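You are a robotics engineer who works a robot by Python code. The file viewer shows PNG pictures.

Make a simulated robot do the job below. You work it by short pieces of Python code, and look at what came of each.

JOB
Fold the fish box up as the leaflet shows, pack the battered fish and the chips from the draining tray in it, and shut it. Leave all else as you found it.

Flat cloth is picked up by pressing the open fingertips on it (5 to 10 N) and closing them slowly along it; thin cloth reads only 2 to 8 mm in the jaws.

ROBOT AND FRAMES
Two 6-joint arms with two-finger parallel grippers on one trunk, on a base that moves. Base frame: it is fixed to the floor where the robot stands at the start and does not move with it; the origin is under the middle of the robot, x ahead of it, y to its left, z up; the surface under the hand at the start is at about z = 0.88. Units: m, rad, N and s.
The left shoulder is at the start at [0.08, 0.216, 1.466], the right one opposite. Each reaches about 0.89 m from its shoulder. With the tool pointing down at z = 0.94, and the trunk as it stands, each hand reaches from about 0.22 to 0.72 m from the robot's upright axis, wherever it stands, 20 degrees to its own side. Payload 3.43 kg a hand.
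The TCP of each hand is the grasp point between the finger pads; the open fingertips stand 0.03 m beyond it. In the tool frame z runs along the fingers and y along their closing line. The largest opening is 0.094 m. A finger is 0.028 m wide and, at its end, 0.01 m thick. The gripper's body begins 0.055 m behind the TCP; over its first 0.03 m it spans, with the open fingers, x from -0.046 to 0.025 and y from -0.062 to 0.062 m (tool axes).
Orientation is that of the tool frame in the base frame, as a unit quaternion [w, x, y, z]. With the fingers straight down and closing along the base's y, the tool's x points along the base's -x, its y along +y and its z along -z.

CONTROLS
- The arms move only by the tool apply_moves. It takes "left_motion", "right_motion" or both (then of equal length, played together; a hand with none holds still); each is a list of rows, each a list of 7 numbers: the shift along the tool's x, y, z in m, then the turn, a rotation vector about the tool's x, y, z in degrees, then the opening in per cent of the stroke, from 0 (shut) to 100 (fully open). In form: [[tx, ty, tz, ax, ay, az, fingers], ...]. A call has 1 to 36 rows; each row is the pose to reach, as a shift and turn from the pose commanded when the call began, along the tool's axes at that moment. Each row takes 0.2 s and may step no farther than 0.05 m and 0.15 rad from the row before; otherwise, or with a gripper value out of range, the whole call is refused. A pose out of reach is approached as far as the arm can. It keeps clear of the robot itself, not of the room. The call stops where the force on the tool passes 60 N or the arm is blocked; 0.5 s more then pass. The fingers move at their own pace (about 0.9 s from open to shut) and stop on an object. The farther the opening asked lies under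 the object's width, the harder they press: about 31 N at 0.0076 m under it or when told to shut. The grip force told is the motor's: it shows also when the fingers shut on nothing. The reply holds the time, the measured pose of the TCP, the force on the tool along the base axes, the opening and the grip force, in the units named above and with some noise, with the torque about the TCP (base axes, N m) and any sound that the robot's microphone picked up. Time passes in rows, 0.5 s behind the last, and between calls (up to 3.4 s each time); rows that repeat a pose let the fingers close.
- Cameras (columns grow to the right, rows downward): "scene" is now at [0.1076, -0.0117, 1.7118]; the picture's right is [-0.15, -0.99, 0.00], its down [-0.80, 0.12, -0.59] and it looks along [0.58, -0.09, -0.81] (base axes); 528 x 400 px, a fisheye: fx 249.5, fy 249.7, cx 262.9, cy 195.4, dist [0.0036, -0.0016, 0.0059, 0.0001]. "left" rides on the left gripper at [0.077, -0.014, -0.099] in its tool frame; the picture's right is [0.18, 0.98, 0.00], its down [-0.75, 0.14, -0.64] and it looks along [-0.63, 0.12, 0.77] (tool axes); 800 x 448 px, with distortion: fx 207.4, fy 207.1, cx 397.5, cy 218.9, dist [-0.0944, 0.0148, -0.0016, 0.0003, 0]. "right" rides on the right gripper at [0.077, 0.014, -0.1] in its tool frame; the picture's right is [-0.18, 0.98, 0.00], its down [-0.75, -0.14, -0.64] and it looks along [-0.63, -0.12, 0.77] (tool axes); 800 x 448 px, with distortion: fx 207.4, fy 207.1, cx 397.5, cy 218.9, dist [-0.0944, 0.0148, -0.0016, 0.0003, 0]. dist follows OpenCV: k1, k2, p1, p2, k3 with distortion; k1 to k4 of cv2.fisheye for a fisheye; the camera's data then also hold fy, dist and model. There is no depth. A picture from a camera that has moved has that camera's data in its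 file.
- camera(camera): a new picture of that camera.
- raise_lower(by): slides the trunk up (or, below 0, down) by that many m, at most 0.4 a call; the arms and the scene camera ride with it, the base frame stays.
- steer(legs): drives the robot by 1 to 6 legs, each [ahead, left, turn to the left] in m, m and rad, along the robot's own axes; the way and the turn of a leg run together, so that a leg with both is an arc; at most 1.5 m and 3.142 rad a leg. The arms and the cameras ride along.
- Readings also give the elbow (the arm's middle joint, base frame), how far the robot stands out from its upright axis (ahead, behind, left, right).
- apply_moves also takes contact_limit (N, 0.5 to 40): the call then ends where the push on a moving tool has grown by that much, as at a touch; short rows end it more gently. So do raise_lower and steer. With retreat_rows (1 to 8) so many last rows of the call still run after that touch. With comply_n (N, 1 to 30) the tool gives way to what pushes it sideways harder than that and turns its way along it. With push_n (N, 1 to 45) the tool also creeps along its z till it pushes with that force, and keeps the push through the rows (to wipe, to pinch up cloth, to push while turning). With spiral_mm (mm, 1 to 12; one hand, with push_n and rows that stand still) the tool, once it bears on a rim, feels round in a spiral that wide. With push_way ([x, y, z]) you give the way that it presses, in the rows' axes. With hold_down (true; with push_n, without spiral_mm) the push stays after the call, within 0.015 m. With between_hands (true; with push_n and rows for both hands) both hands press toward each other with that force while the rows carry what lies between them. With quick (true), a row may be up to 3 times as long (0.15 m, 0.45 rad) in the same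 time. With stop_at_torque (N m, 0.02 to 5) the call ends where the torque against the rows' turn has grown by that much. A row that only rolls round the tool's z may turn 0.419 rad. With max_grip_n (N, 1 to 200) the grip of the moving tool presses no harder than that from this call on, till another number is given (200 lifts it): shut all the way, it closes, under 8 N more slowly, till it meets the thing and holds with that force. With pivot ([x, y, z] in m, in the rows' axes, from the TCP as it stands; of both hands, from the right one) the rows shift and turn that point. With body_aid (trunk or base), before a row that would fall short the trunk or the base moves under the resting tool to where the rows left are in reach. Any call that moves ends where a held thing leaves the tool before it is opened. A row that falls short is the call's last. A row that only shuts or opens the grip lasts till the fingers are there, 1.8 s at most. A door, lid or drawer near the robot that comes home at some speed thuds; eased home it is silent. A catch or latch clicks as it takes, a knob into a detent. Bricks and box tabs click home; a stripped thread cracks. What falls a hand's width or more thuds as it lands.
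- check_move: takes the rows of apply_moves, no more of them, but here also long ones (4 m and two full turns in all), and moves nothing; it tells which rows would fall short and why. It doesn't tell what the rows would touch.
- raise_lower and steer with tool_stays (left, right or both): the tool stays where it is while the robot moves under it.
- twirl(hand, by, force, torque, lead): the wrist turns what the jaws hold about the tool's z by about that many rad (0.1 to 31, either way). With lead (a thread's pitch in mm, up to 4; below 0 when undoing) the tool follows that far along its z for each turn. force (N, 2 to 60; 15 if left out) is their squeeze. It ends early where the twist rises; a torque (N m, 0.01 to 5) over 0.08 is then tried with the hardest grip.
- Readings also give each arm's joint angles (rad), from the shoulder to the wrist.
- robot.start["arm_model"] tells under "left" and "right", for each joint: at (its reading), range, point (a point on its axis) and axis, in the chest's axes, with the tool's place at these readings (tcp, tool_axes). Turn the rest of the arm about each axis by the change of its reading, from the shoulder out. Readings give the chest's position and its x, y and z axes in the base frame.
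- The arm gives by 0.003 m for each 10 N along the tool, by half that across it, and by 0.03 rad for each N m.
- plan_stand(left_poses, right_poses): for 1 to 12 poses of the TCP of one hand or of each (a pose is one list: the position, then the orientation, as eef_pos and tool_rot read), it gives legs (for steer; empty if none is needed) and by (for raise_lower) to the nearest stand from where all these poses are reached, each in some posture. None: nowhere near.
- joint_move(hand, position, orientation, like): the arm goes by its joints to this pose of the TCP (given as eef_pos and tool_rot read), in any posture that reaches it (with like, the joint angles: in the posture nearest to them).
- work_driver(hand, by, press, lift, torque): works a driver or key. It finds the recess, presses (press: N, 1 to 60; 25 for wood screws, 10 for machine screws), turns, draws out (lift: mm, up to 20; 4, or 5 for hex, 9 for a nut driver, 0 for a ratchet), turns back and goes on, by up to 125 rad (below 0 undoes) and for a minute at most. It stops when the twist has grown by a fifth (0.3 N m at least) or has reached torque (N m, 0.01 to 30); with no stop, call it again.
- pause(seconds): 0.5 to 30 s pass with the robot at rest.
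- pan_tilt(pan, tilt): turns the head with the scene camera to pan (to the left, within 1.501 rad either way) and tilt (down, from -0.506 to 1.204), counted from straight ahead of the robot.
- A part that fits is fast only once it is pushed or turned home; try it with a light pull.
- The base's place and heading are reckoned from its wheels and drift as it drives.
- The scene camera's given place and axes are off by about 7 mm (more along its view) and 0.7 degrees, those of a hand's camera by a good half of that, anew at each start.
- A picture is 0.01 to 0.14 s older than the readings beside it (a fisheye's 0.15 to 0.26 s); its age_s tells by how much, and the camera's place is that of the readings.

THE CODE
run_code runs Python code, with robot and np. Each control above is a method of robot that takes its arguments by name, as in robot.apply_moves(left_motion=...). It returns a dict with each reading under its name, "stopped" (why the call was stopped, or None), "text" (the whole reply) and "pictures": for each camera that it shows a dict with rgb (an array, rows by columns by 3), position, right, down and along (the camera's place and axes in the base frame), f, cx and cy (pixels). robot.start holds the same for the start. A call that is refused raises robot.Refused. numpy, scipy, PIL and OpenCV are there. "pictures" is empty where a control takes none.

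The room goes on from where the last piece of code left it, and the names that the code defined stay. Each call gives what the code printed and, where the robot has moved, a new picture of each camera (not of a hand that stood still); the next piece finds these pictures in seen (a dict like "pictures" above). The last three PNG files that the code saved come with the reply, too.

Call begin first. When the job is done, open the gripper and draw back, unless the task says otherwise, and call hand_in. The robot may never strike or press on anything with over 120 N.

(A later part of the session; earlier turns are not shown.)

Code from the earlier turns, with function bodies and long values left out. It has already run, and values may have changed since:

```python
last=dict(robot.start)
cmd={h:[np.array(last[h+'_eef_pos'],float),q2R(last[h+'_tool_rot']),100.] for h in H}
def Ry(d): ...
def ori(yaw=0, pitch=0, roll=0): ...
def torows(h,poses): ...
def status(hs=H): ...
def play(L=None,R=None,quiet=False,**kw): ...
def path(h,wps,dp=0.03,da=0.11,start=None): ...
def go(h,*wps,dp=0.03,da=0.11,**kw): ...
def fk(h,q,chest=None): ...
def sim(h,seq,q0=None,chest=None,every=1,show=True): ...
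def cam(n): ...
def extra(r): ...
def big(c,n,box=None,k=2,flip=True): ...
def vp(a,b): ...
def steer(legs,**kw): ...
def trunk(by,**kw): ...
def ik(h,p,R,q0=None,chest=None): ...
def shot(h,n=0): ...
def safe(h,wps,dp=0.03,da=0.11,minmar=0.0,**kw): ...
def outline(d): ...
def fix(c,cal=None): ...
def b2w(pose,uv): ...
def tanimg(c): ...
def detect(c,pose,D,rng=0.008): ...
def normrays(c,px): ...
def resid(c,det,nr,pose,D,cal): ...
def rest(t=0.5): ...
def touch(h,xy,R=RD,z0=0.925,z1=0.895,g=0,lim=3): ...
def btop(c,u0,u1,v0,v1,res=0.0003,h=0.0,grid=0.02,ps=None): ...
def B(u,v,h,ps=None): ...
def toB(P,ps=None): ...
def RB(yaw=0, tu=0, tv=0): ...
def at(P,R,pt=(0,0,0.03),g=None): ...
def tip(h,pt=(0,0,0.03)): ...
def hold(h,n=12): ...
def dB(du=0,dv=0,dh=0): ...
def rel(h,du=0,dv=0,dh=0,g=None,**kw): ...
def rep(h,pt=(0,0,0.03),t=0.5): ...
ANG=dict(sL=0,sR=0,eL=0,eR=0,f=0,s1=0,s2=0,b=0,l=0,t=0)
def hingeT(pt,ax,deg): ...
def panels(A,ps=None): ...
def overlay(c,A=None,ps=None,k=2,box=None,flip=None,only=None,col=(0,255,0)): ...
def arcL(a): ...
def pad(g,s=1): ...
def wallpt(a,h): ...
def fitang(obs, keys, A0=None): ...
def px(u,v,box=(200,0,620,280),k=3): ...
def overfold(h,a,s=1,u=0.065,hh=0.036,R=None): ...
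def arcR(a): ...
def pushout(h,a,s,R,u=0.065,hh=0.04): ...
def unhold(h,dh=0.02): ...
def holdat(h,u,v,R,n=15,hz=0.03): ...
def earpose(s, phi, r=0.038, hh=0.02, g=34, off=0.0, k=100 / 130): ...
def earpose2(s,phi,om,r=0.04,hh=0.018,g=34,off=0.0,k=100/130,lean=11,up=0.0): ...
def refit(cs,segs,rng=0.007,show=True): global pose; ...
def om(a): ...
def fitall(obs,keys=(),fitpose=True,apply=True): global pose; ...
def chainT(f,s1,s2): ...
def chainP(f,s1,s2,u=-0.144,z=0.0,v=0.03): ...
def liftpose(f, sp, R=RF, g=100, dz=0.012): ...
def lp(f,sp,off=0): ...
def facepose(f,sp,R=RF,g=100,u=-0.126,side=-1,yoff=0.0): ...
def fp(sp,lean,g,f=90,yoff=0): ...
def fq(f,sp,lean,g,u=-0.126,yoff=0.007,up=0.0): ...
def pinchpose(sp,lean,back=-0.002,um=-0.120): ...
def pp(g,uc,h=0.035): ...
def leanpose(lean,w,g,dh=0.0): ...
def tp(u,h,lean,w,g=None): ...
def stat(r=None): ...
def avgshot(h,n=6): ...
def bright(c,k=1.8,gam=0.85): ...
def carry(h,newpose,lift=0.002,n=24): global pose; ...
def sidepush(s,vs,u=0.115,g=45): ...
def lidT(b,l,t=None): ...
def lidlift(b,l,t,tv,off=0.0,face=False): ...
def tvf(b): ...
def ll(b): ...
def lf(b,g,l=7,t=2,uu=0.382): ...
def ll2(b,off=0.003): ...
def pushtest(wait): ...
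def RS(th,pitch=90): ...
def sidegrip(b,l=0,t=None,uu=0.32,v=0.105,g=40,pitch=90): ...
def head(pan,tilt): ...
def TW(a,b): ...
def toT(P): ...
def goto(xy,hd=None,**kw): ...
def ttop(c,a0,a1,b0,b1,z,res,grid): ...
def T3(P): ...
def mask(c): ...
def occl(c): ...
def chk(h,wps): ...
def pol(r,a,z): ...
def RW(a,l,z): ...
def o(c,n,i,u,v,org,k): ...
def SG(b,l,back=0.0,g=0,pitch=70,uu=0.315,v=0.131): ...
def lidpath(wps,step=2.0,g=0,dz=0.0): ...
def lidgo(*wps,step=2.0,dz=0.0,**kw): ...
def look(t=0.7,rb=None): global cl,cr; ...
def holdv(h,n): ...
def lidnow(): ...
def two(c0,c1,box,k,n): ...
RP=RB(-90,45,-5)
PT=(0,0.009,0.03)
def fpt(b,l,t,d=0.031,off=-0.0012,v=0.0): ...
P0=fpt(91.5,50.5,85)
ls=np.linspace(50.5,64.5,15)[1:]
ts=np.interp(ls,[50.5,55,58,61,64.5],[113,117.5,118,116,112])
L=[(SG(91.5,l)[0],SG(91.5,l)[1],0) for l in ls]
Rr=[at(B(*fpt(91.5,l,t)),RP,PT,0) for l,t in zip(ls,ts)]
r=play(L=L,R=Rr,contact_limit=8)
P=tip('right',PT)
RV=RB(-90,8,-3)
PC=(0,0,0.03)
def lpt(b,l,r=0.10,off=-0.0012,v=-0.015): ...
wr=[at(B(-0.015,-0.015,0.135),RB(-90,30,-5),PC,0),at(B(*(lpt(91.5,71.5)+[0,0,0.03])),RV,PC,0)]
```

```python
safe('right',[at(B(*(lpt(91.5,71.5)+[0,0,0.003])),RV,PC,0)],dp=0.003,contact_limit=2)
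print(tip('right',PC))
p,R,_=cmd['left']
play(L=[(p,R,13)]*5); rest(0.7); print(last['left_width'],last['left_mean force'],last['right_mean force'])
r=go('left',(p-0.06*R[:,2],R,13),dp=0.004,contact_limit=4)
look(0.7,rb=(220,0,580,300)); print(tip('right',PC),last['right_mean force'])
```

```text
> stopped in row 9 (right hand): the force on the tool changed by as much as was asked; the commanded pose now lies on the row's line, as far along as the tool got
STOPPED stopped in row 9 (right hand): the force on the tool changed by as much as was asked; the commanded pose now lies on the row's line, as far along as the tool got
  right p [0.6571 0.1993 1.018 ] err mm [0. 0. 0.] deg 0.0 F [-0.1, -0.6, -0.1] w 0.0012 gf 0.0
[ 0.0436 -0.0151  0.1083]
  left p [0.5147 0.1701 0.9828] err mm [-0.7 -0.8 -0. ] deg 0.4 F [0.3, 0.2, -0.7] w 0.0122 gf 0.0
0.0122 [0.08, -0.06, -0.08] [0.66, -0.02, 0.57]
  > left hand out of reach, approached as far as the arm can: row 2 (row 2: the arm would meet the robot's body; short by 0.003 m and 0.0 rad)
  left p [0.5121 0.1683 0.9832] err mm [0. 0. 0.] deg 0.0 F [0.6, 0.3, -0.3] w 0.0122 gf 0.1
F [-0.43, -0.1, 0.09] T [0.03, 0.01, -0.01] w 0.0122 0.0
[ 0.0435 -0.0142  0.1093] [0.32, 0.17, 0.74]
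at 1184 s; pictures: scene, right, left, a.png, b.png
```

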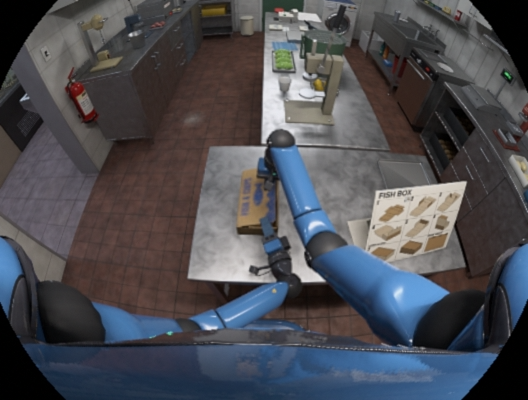

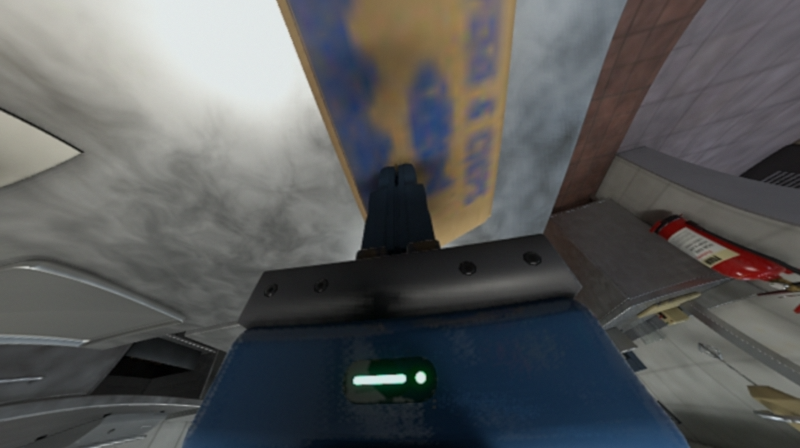

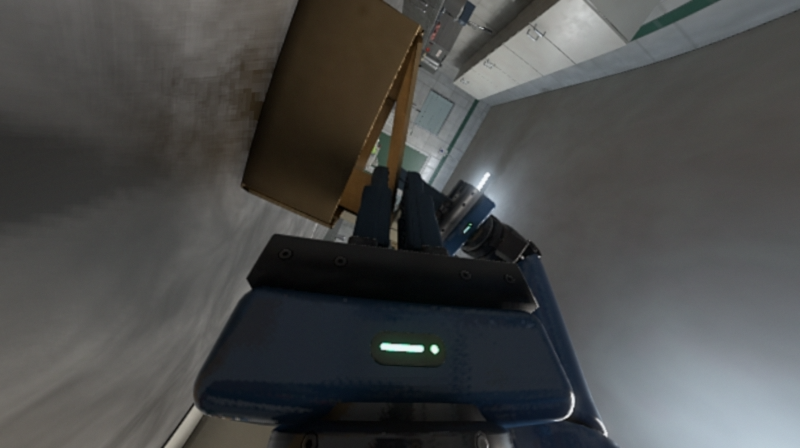

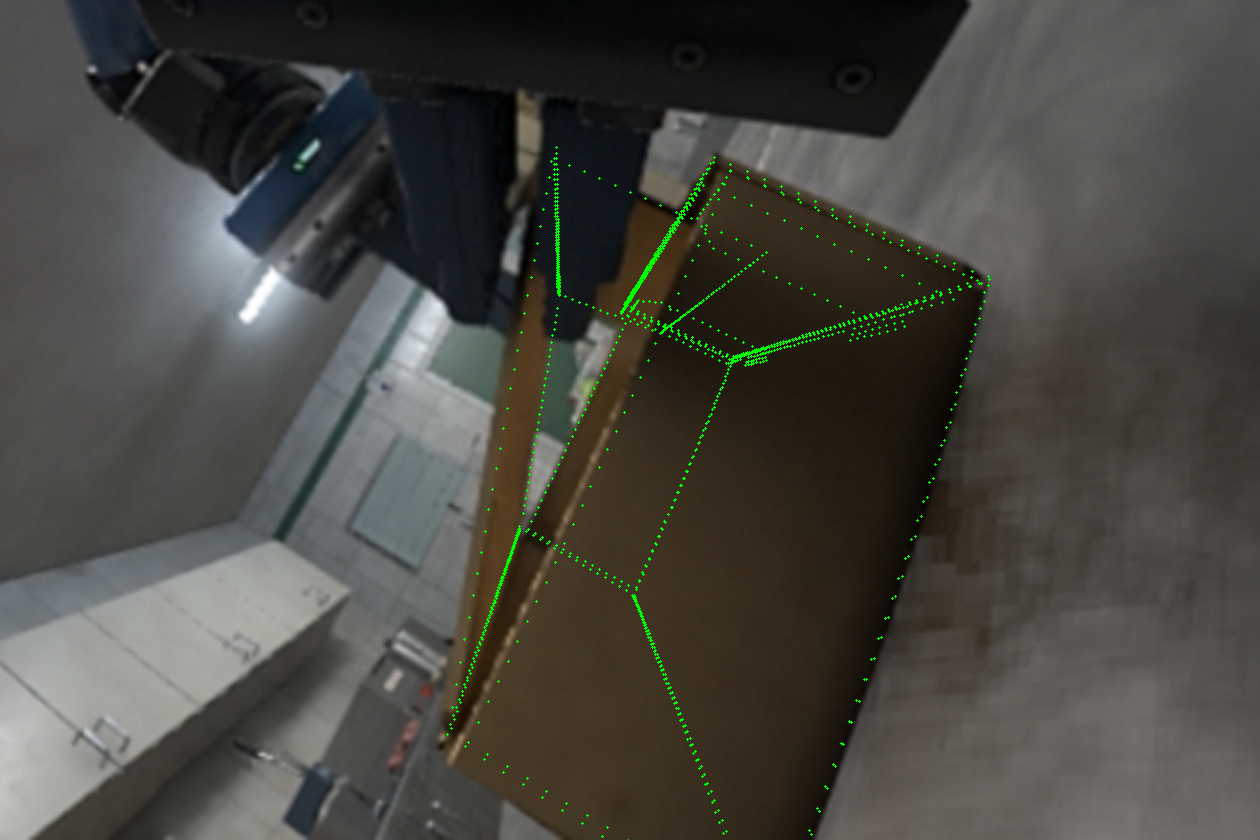

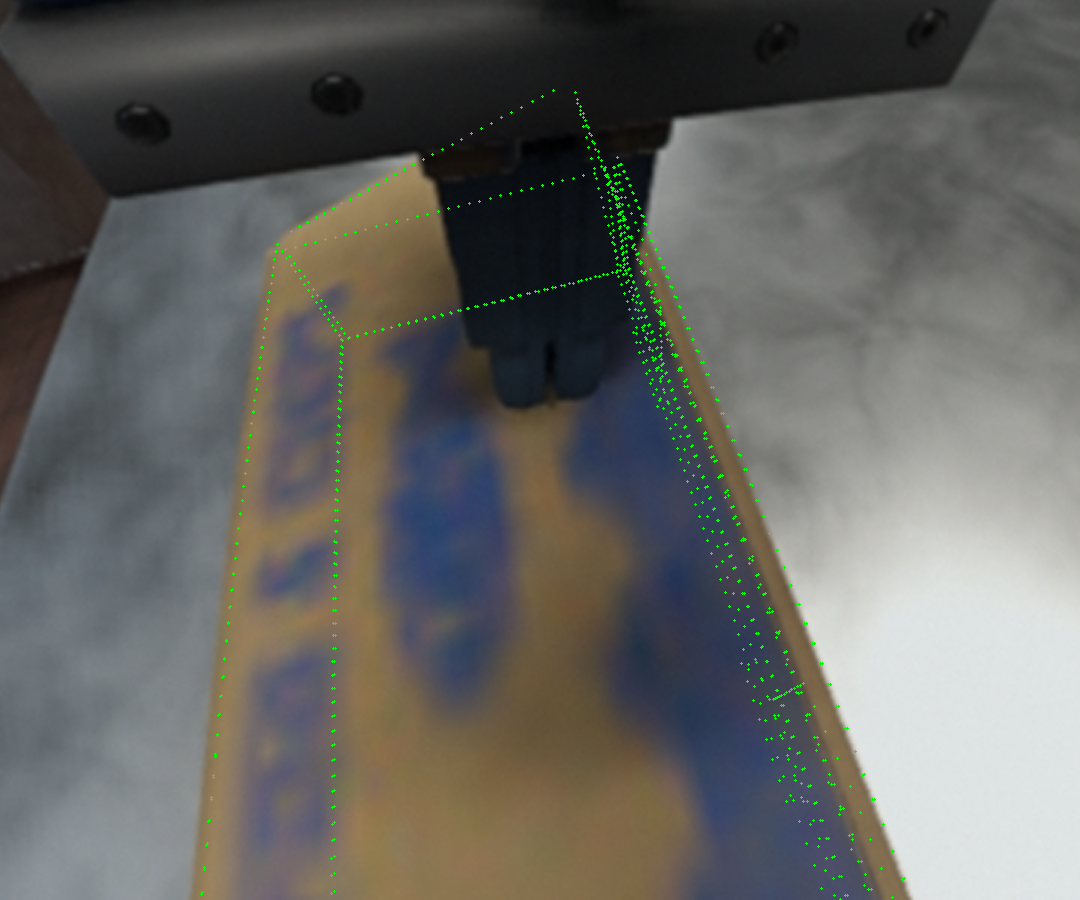

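```python
p,R,g=cmd['left']; tp=p+0.03*R[:,2]; ev=B(0,1,0)-B(0,0,0)
print(toB(tp),last['left_elbow'],toB(last['left_elbow']))
opts={}
for da in (-30,-15,15,30,45):
    ws=[]
    for t in (0.25,0.5,0.75,1.0):
        Rn=R@Ry(da*t); ws.append(at(tp+ev*0.04*t,Rn,(0,0,0.03),13))
    q_=sim('left',path('left',ws)); print(da,np.round(toB(fk('left',q_)[2][5]),3)); chk('left',ws); opts[da]=ws
```

```text
[0.048  0.1066 0.1002] [0.1185, 0.2733, 1.1048] [0.22   0.4992 0.2248]
left rows 8 worst margin,row,joint (0.778, 0, 5) err 0.0000 jump 0.10 q end [-0.89 -0.27  0.    1.5  -2.02 -0.79  0.85]
-30 [0.086 0.378 0.088]
every row is in reach
left rows 4 worst margin,row,joint (0.766, 0, 5) err 0.0000 jump 0.05 q end [-1.04 -0.17  0.    1.48 -1.68 -1.1   0.58]
-15 [0.027 0.381 0.106]
every row is in reach
left rows 4 worst margin,row,joint (0.383, 3, 5) err 0.0000 jump 0.09 q end [-1.09  0.13  0.    1.27 -1.39 -1.62  0.44]
15 [-0.081  0.339  0.14 ]
left hand would fall short: row 1, 2, 3, 4 (row 1: the arm would meet the robot's body; short by 0.009 m and 0.07 rad; no clear posture reaches the last pose from here; it does with the base -0.1 m ahead and 0.0 to the left; it does with the tool turned by [0.035, -0.157, -0.506] rad about the base axes; with body_aid the robot looks for a place from which the rows are in reach)
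left rows 8 worst margin,row,joint (0.186, 7, 5) err 0.0000 jump 0.08 q end [-1.06  0.3   0.    1.07 -1.28 -1.82  0.47]
30 [-0.125  0.297  0.153]
left hand would fall short: row 1, 2, 3, 4 (row 1: the arm would meet the robot's body; short by 0.009 m and 0.122 rad; no clear posture reaches the last pose from here; it does with the base -0.071 m ahead and -0.071 to the left; it does with the tool turned by [-0.297, 0.052, -0.419] rad about the base axes; with body_aid the robot looks for a place from which the rows are in reach)
left rows 8 worst margin,row,joint (0.04, 7, 5) err 0.0000 jump 0.10 q end [-1.    0.5   0.    0.79 -1.13 -1.97  0.58]
45 [-0.156  0.245  0.163]
left hand would fall short: row 1, 2, 3, 4 (row 1: the arm would meet the robot's body; short by 0.009 m and 0.209 rad; no clear posture reaches the last pose from here; it does with the base 0.0 m ahead and -0.1 to the left; with body_aid the robot looks for a place from which the rows are in reach)
at 1184 s; pictures: scene
```

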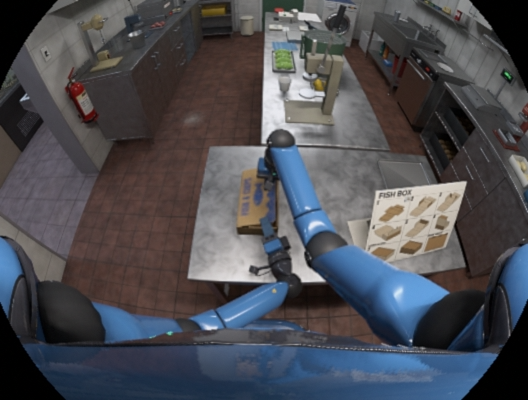

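```python
r=go('left',*opts[-15],dp=0.003,da=0.02,contact_limit=4)
look(0.7,rb=(220,0,580,300)); print(tip('left'),tip('right',PC),last['right_mean force'])
```

```text
left p [0.4688 0.1663 0.9821] err mm [-1.  -0.8  1.2] deg 0.3 F [-0.2, 0.0, 0.2] w 0.0122 gf 0.1
F [0.01, -0.12, 0.1] T [-0.01, -0.03, 0.02] w 0.0122 0.0
[0.0474 0.1475 0.1014] [ 0.0436 -0.0141  0.1093] [-0.04, 0.19, 0.42]
at 1188 s; pictures: scene, left, a.png, b.png
```

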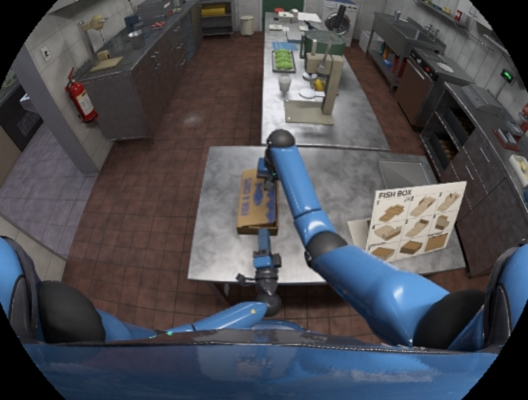

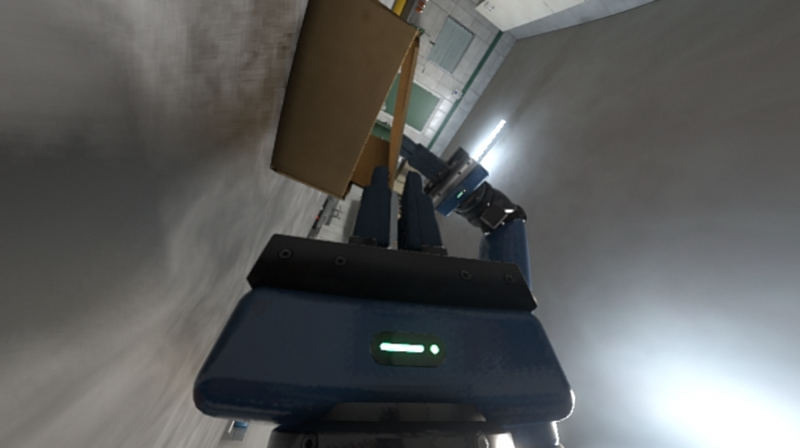

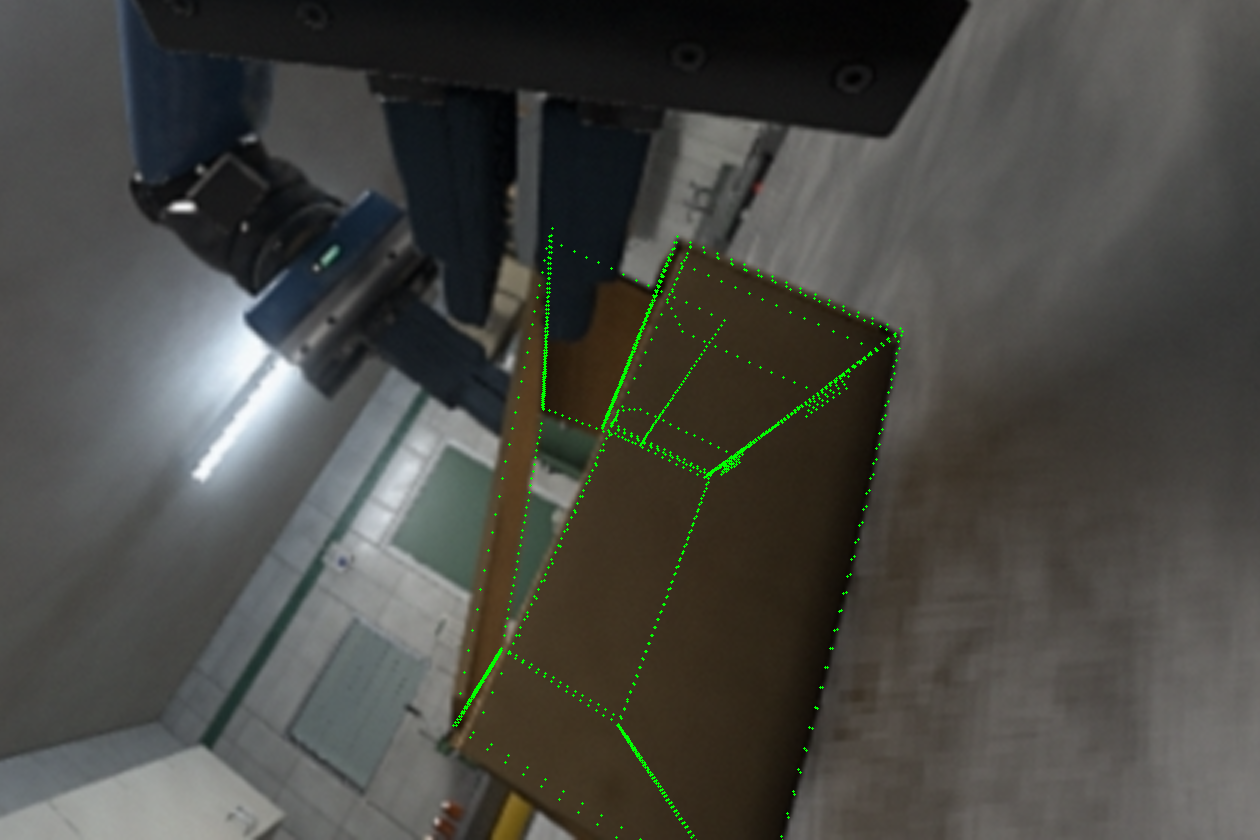

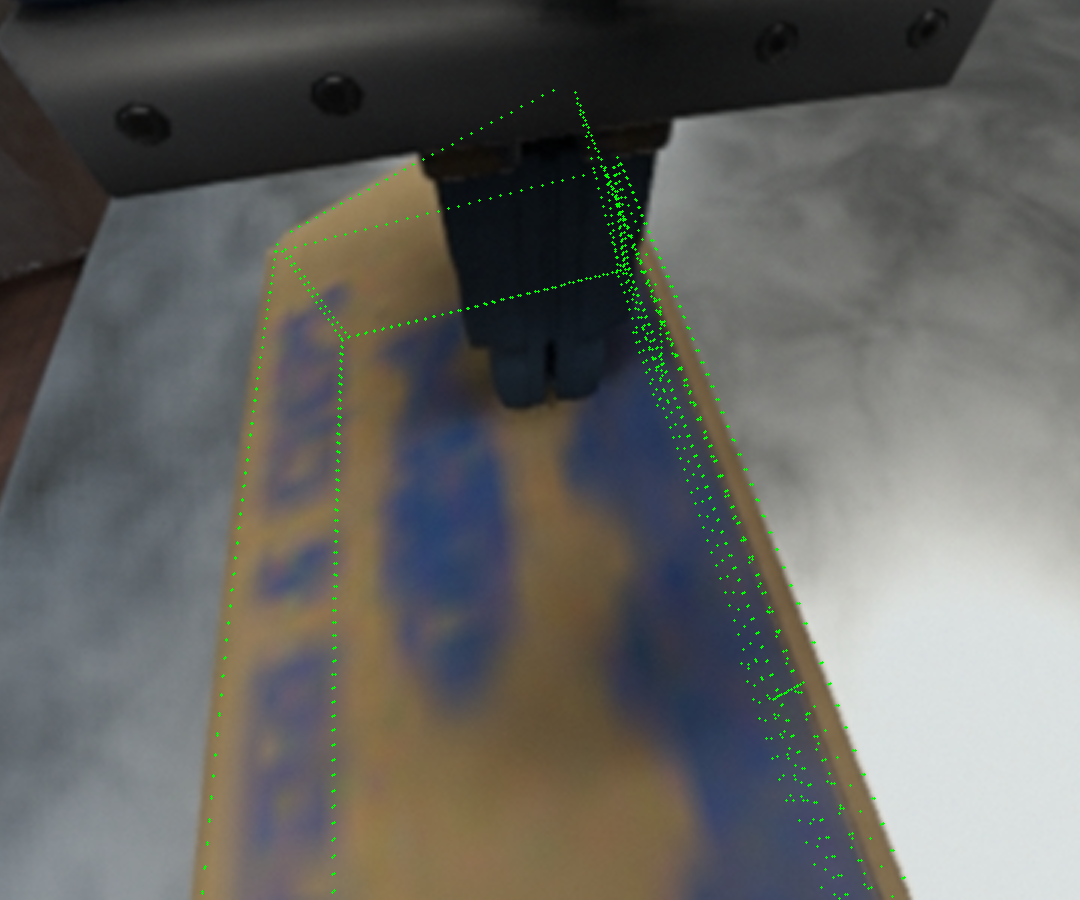

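```python
p,R,_=cmd['left']; play(L=[(p,R,75)]*4,quiet=True)
RV0=RB(-90,0,0)
wr=[at(B(*(lpt(91,l)+[0,0,0.003*(88-l)/16])),RB(-90,8*(88-l)/16,-3*(88-l)/16),PC,0) for l in (73,76,79,83)]
r=safe('right',wr,dp=0.002,da=0.02,contact_limit=6)
ANG['b']=91; ANG['l']=83; ANG['t']=95
look(0.7,rb=(220,0,580,300)); print(tip('right',PC),last['right_mean force'])
```

```text
right p [0.6578 0.2001 0.997 ] err mm [-0.3  0.7  1.5] deg 0.4 F [-1.1, 0.9, 3.3] w 0.0005 gf 0.0
F [-0.16, -0.05, -0.01] T [-0.02, -0.01, 0.0] w 0.071 0.1
[ 0.0411 -0.015   0.0868] [-0.88, 1.2, 2.61]
at 1194 s; pictures: scene, right, left, a.png, b.png
```

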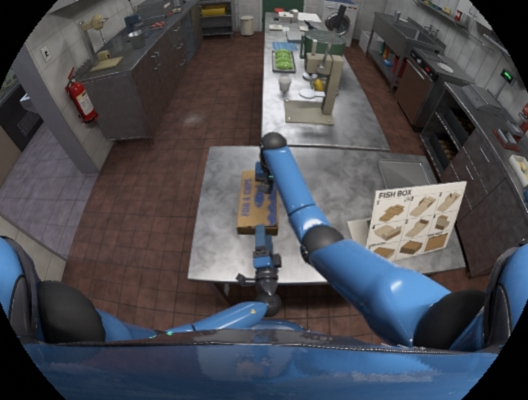

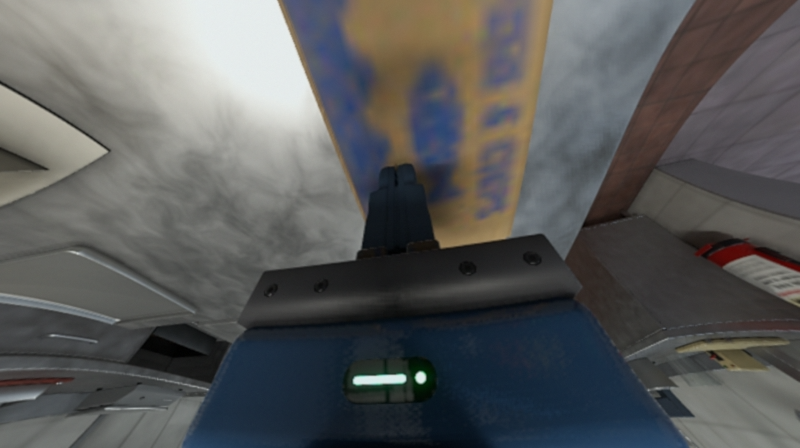

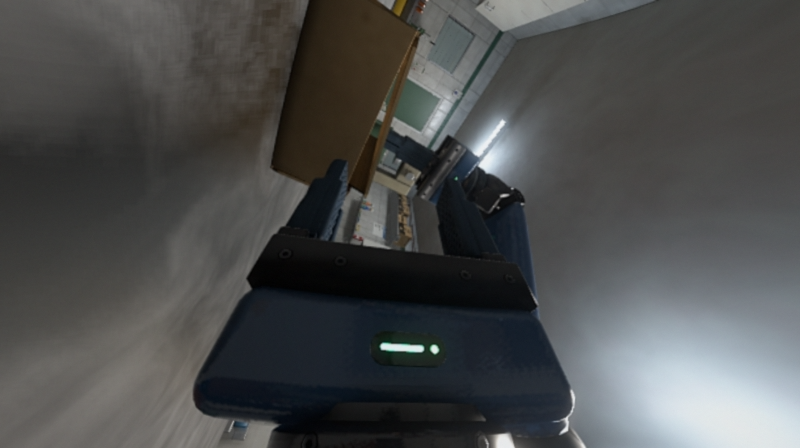

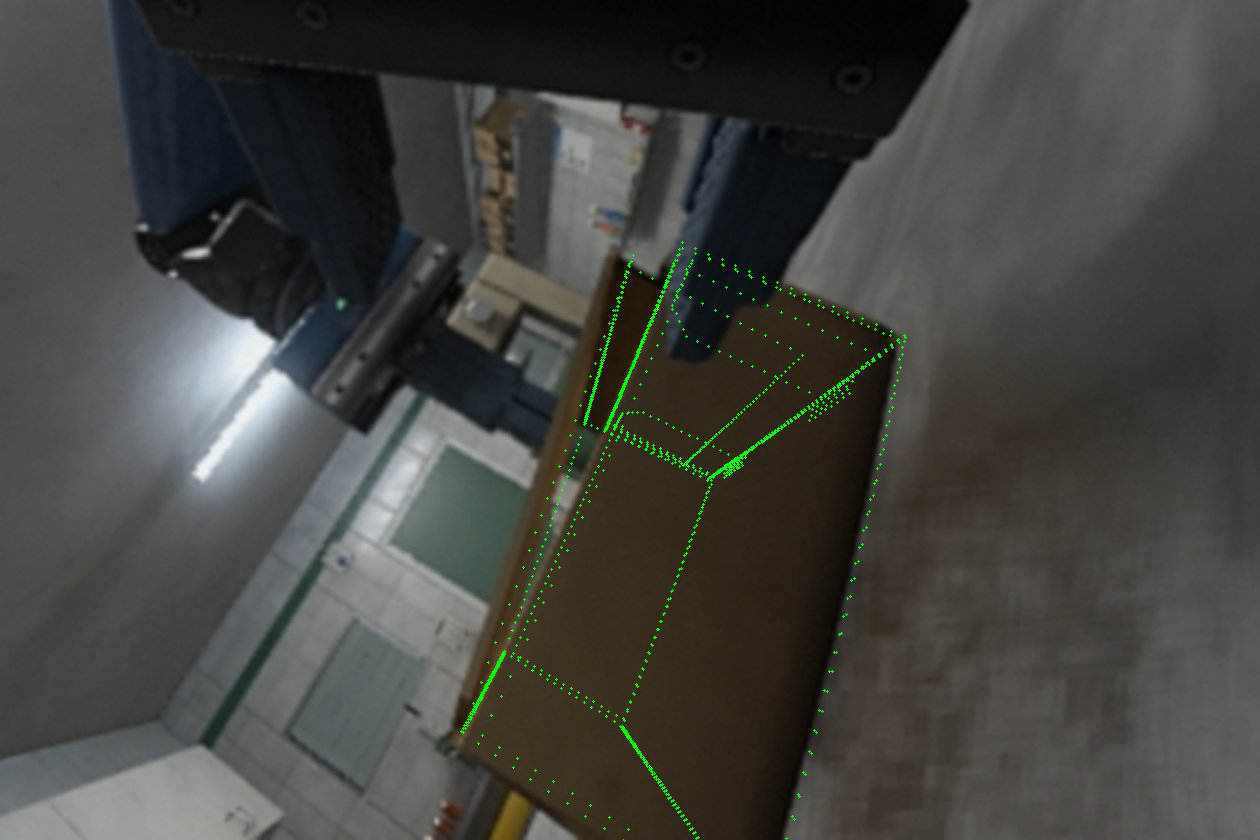

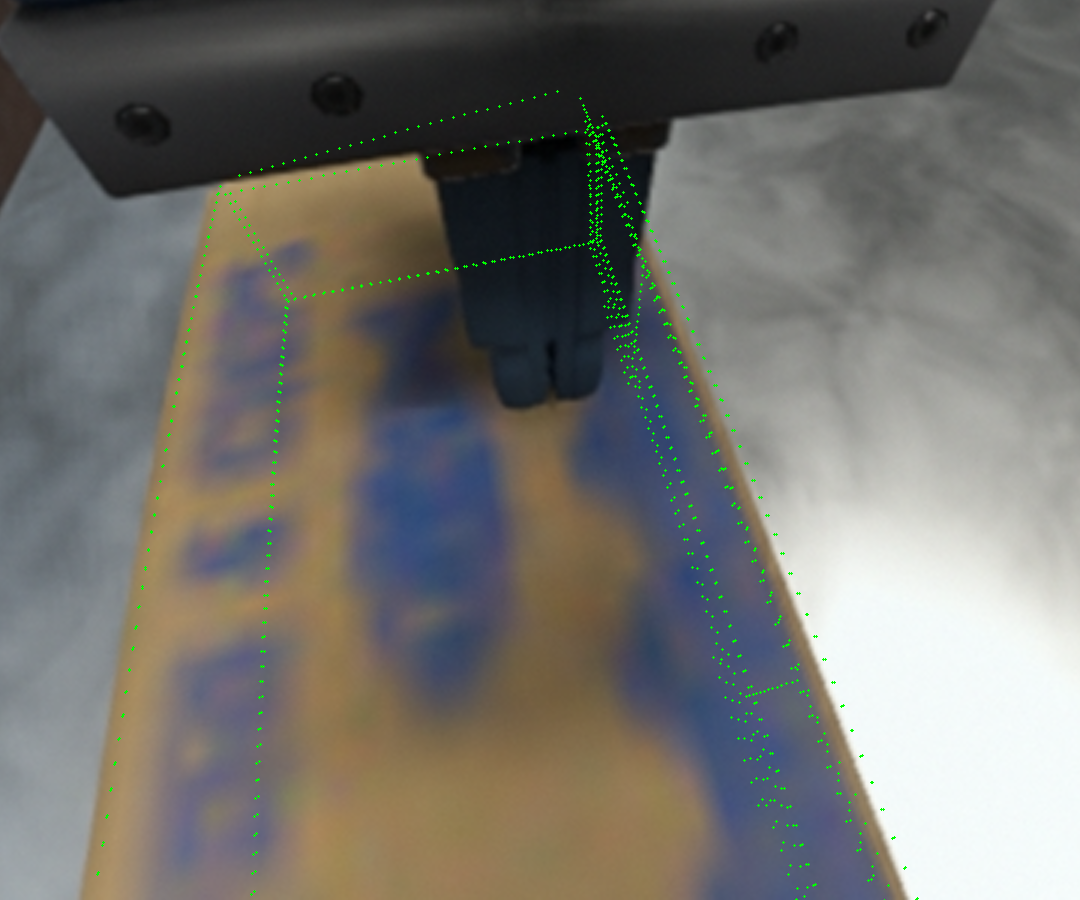

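```python
for hh in (0.081,0.077,0.074,0.071):
    r=safe('right',[at(B(0.0412,-0.015,hh),RV0,PC,0)],dp=0.001,da=0.02,contact_limit=8)
    r2=rest(0.6); print(hh,tip('right',PC),last['right_mean force'],extra(r2))
    if r['stopped'] or last['right_mean force'][2]>9: break
ANG['b']=90.5; ANG['l']=89.5; ANG['t']=90
look(0.5,rb=(220,0,580,300))
```

```text
right p [0.659  0.2022 0.9931] err mm [0.8 0.8 2.1] deg 0.2 F [0.8, -0.3, 3.4] w 0.0009 gf 0.1
0.081 [ 0.042  -0.0161  0.0829] [0.04, -0.29, 3.22] 
  right p [0.6581 0.2037 0.9887] err mm [-0.1  2.3  1.7] deg 0.2 F [-0.4, 1.8, 2.9] w 0.0003 gf 0.1
0.077 [ 0.0434 -0.0154  0.0785] [-0.92, 1.66, 2.59] 
  right p [0.6575 0.2017 0.9868] err mm [-0.7  0.3  2.8] deg 0.2 F [-1.3, 0.5, 1.2] w 0.0004 gf 0.1
0.074 [ 0.0415 -0.0145  0.0766] [-0.41, 1.83, 2.29] 
  > heard: click, click
  right p [0.6578 0.2021 0.9824] err mm [-0.4  0.7  1.4] deg 0.2 F [-0.8, 0.9, 2.7] w 0.0004 gf 0.0
0.071 [ 0.042  -0.0148  0.0724] [-0.56, 0.97, 1.35] 
F [-0.4, -0.16, -0.36] T [0.01, 0.0, 0.01] w 0.071 0.1
at 1201 s; pictures: scene, right, a.png, b.png
```

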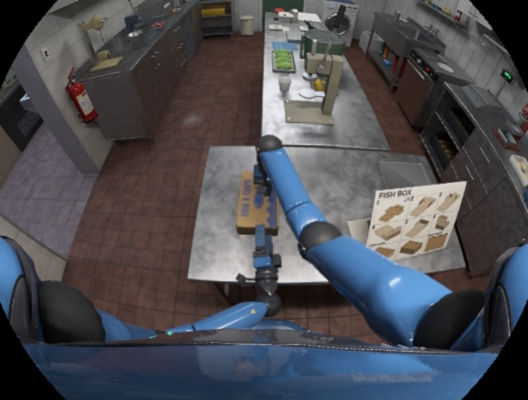

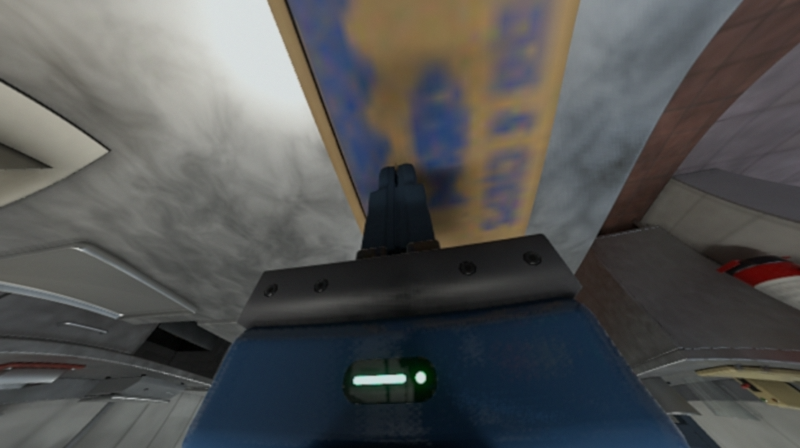

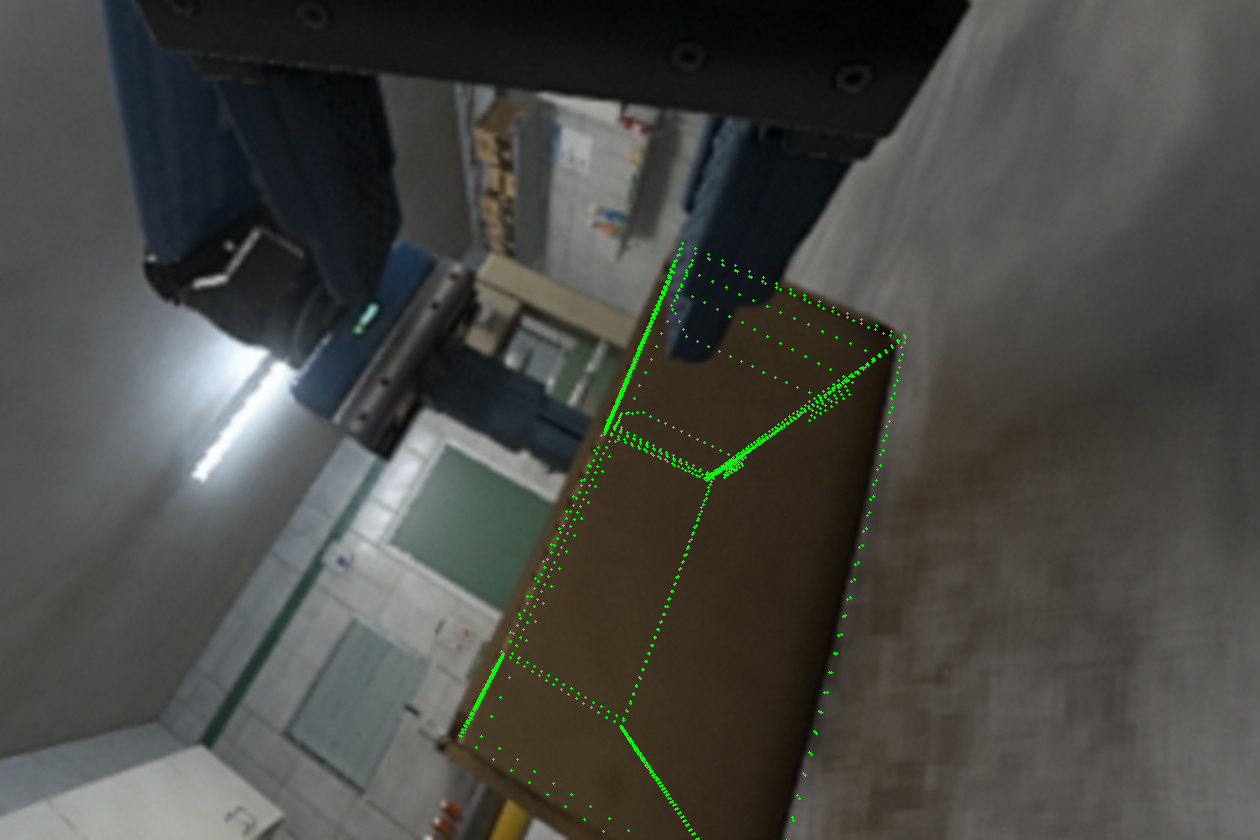

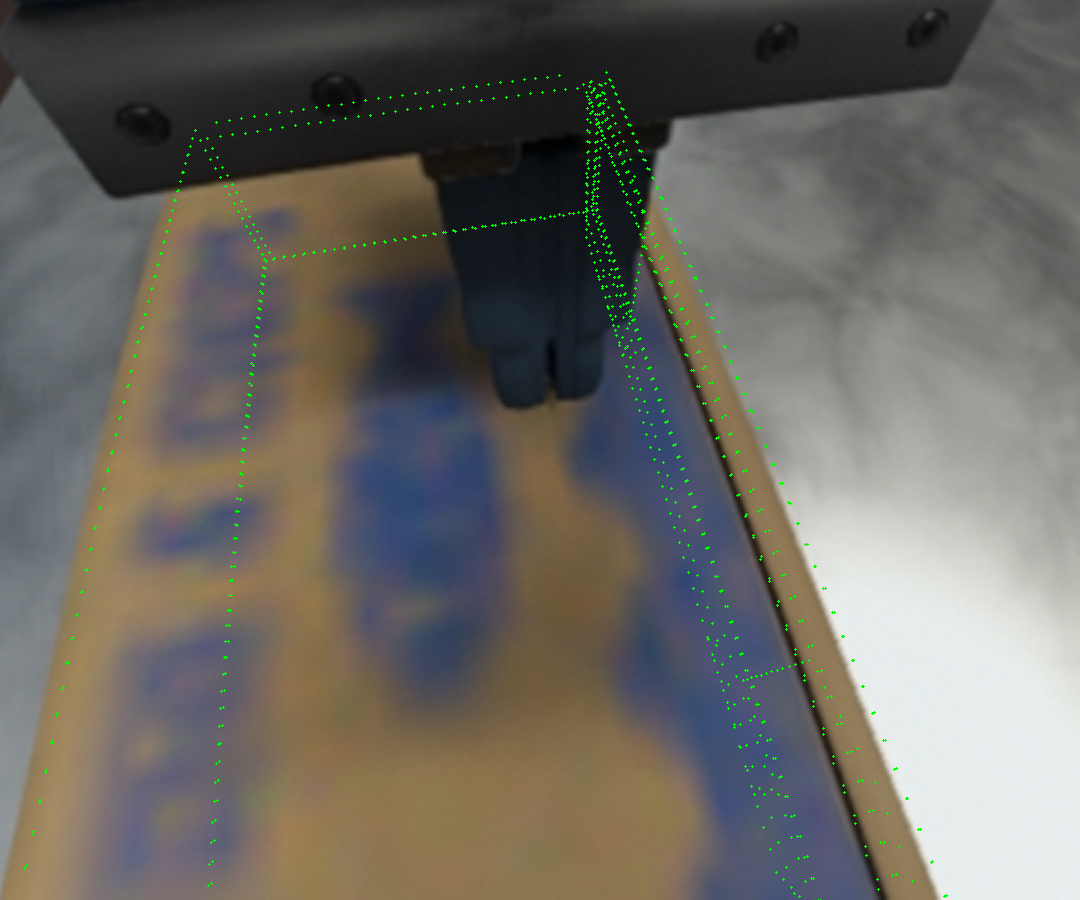

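```python
r=safe('right',[at(B(0.0412,-0.015,0.066),RV0,PC,0)],dp=0.0005,contact_limit=3)
r2=rest(25); print(tip('right',PC),last['right_mean force'],extra(r2))
c0=avgshot('left')
P=tip('right',PC)
r=safe('right',[at(B(P[0],P[1],P[2]+0.01),RV0,PC,0)],dp=0.001)
r=safe('right',[at(B(0.05,-0.03,0.125),RV0,PC,100)],dp=0.01)
r2=rest(3); print(extra(r2))
c1=avgshot('left')
two(c0,c1,(260,0,440,210),4,'/tmp/a.png')
cr=shot('right'); big(cr,'/tmp/b.png',(220,0,620,300),3,True)
```

```text
> stopped in row 5 (right hand): the force on the tool changed by as much as was asked; the commanded pose now lies on the row's line, as far along as the tool got
STOPPED stopped in row 5 (right hand): the force on the tool changed by as much as was asked; the commanded pose now lies on the row's line, as far along as the tool got
  right p [0.6581 0.2016 0.9809] err mm [0. 0. 0.] deg 0.0 F [0.2, 0.3, 1.5] w 0.0009 gf 0.3
[ 0.0416 -0.0151  0.0709] [-0.32, -0.21, 0.92] 
  right p [0.6576 0.2012 0.9906] err mm [-0.6 -0.6 -0.3] deg 0.3 F [0.3, 0.0, -0.7] w 0.0008 gf 0.0
  right p [0.6723 0.2124 1.0348] err mm [ 1.2 -0.6 -0.2] deg 0.3 F [0.3, 0.4, 0.4] w 0.0939 gf 0.0
at 1234 s; pictures: scene, right, a.png, b.png
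```

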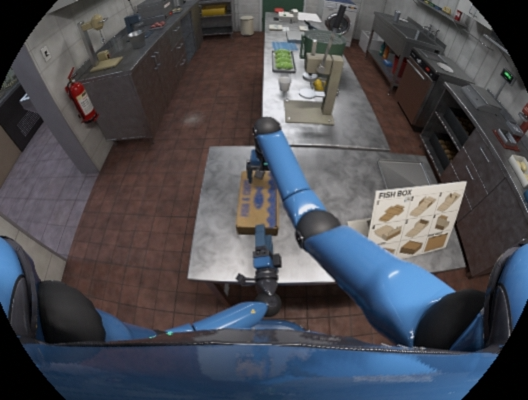

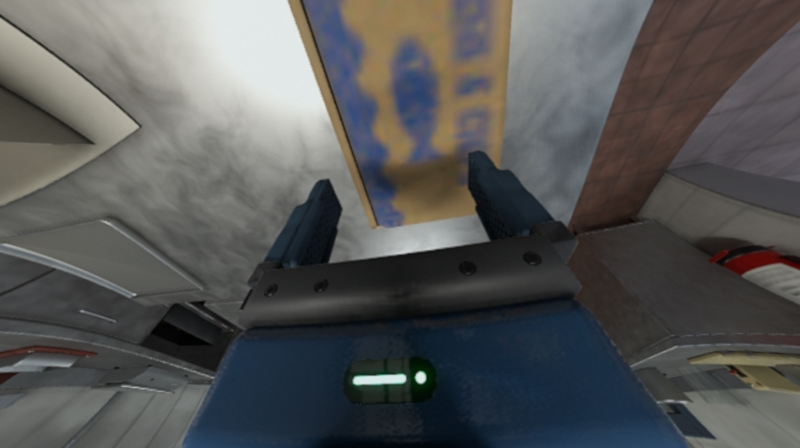

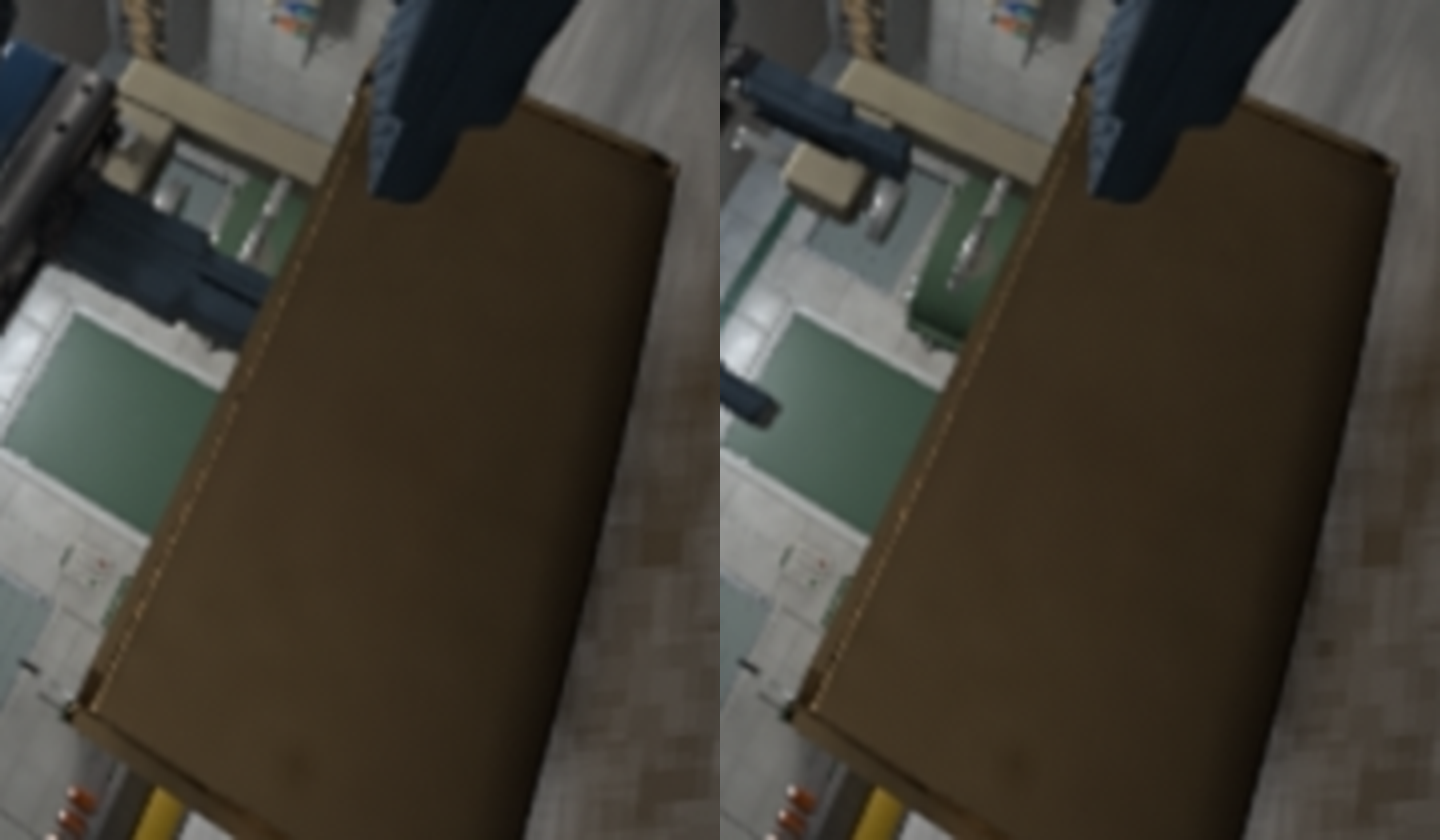

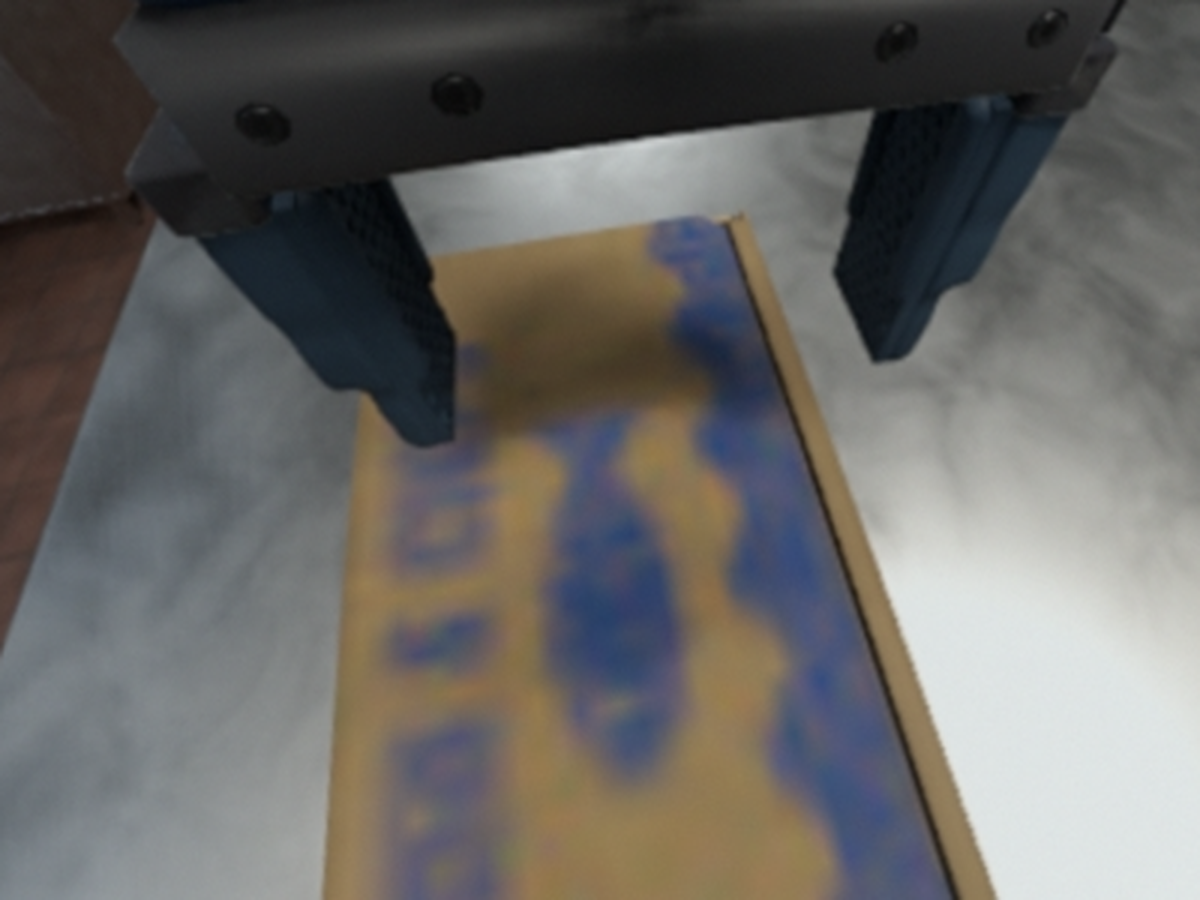

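```python
w=[(B(0.03,0.0,0.19),RB(-90,0,-15),100),(B(-0.11,0.14,0.20),RB(-90,0,-30),100)]
sim('right',path('right',w)); chk('right',w)
safe('right',w,dp=0.025)
r2=rest(30); print('sound:',extra(r2))
c2=avgshot('left'); two(c1,c2,(260,0,440,210),4,'/tmp/a.png')
cr=shot('right'); big(cr,'/tmp/b.png',(420,0,760,230),3,True)
steer([[-0.16,0,0]])
p,R,g=cmd['left']
HD=np.degrees(last['robot x, y, heading'][2])
wl=[(B(0.16,0.33,0.16),RS(120,70),100),(RW(0.42,0.22,1.10),ori(HD,45),100)]
sim('left',path('left',wl,da=0.07)); chk('left',wl)
```

```text
right rows 10 worst margin,row,joint (0.21, 4, 5) err 0.0000 jump 0.17 q end [-0.2  -0.11  0.    2.3  -0.11 -1.68  0.19]
every row is in reach
  right p [0.5371 0.0222 1.0828] err mm [0.4 0.1 2.8] deg 0.2 F [0.0, -0.2, 0.2] w 0.0939 gf 0.1
sound: 
 None [-0.1026, 0.0419, 0.232] [0.479, 0.399, 0.376, 0.36]
  left p [0.3066 0.1287 0.9825] err mm [0. 0. 0.] deg 0.0 F [-0.7, -0.3, 0.7] w 0.071 gf 0.1
  right p [ 0.3722 -0.0156  1.0838] err mm [0. 0. 0.] deg 0.0 F [-0.6, -0.9, 0.1] w 0.0939 gf 0.1
left rows 22 worst margin,row,joint (0.108, 21, 3) err 0.0000 jump 0.13 q end [ 0.03 -0.35  0.    2.46  0.02 -1.32 -0.03]
every row is in reach
at 1268 s; pictures: scene, right, left, a.png, b.png
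```

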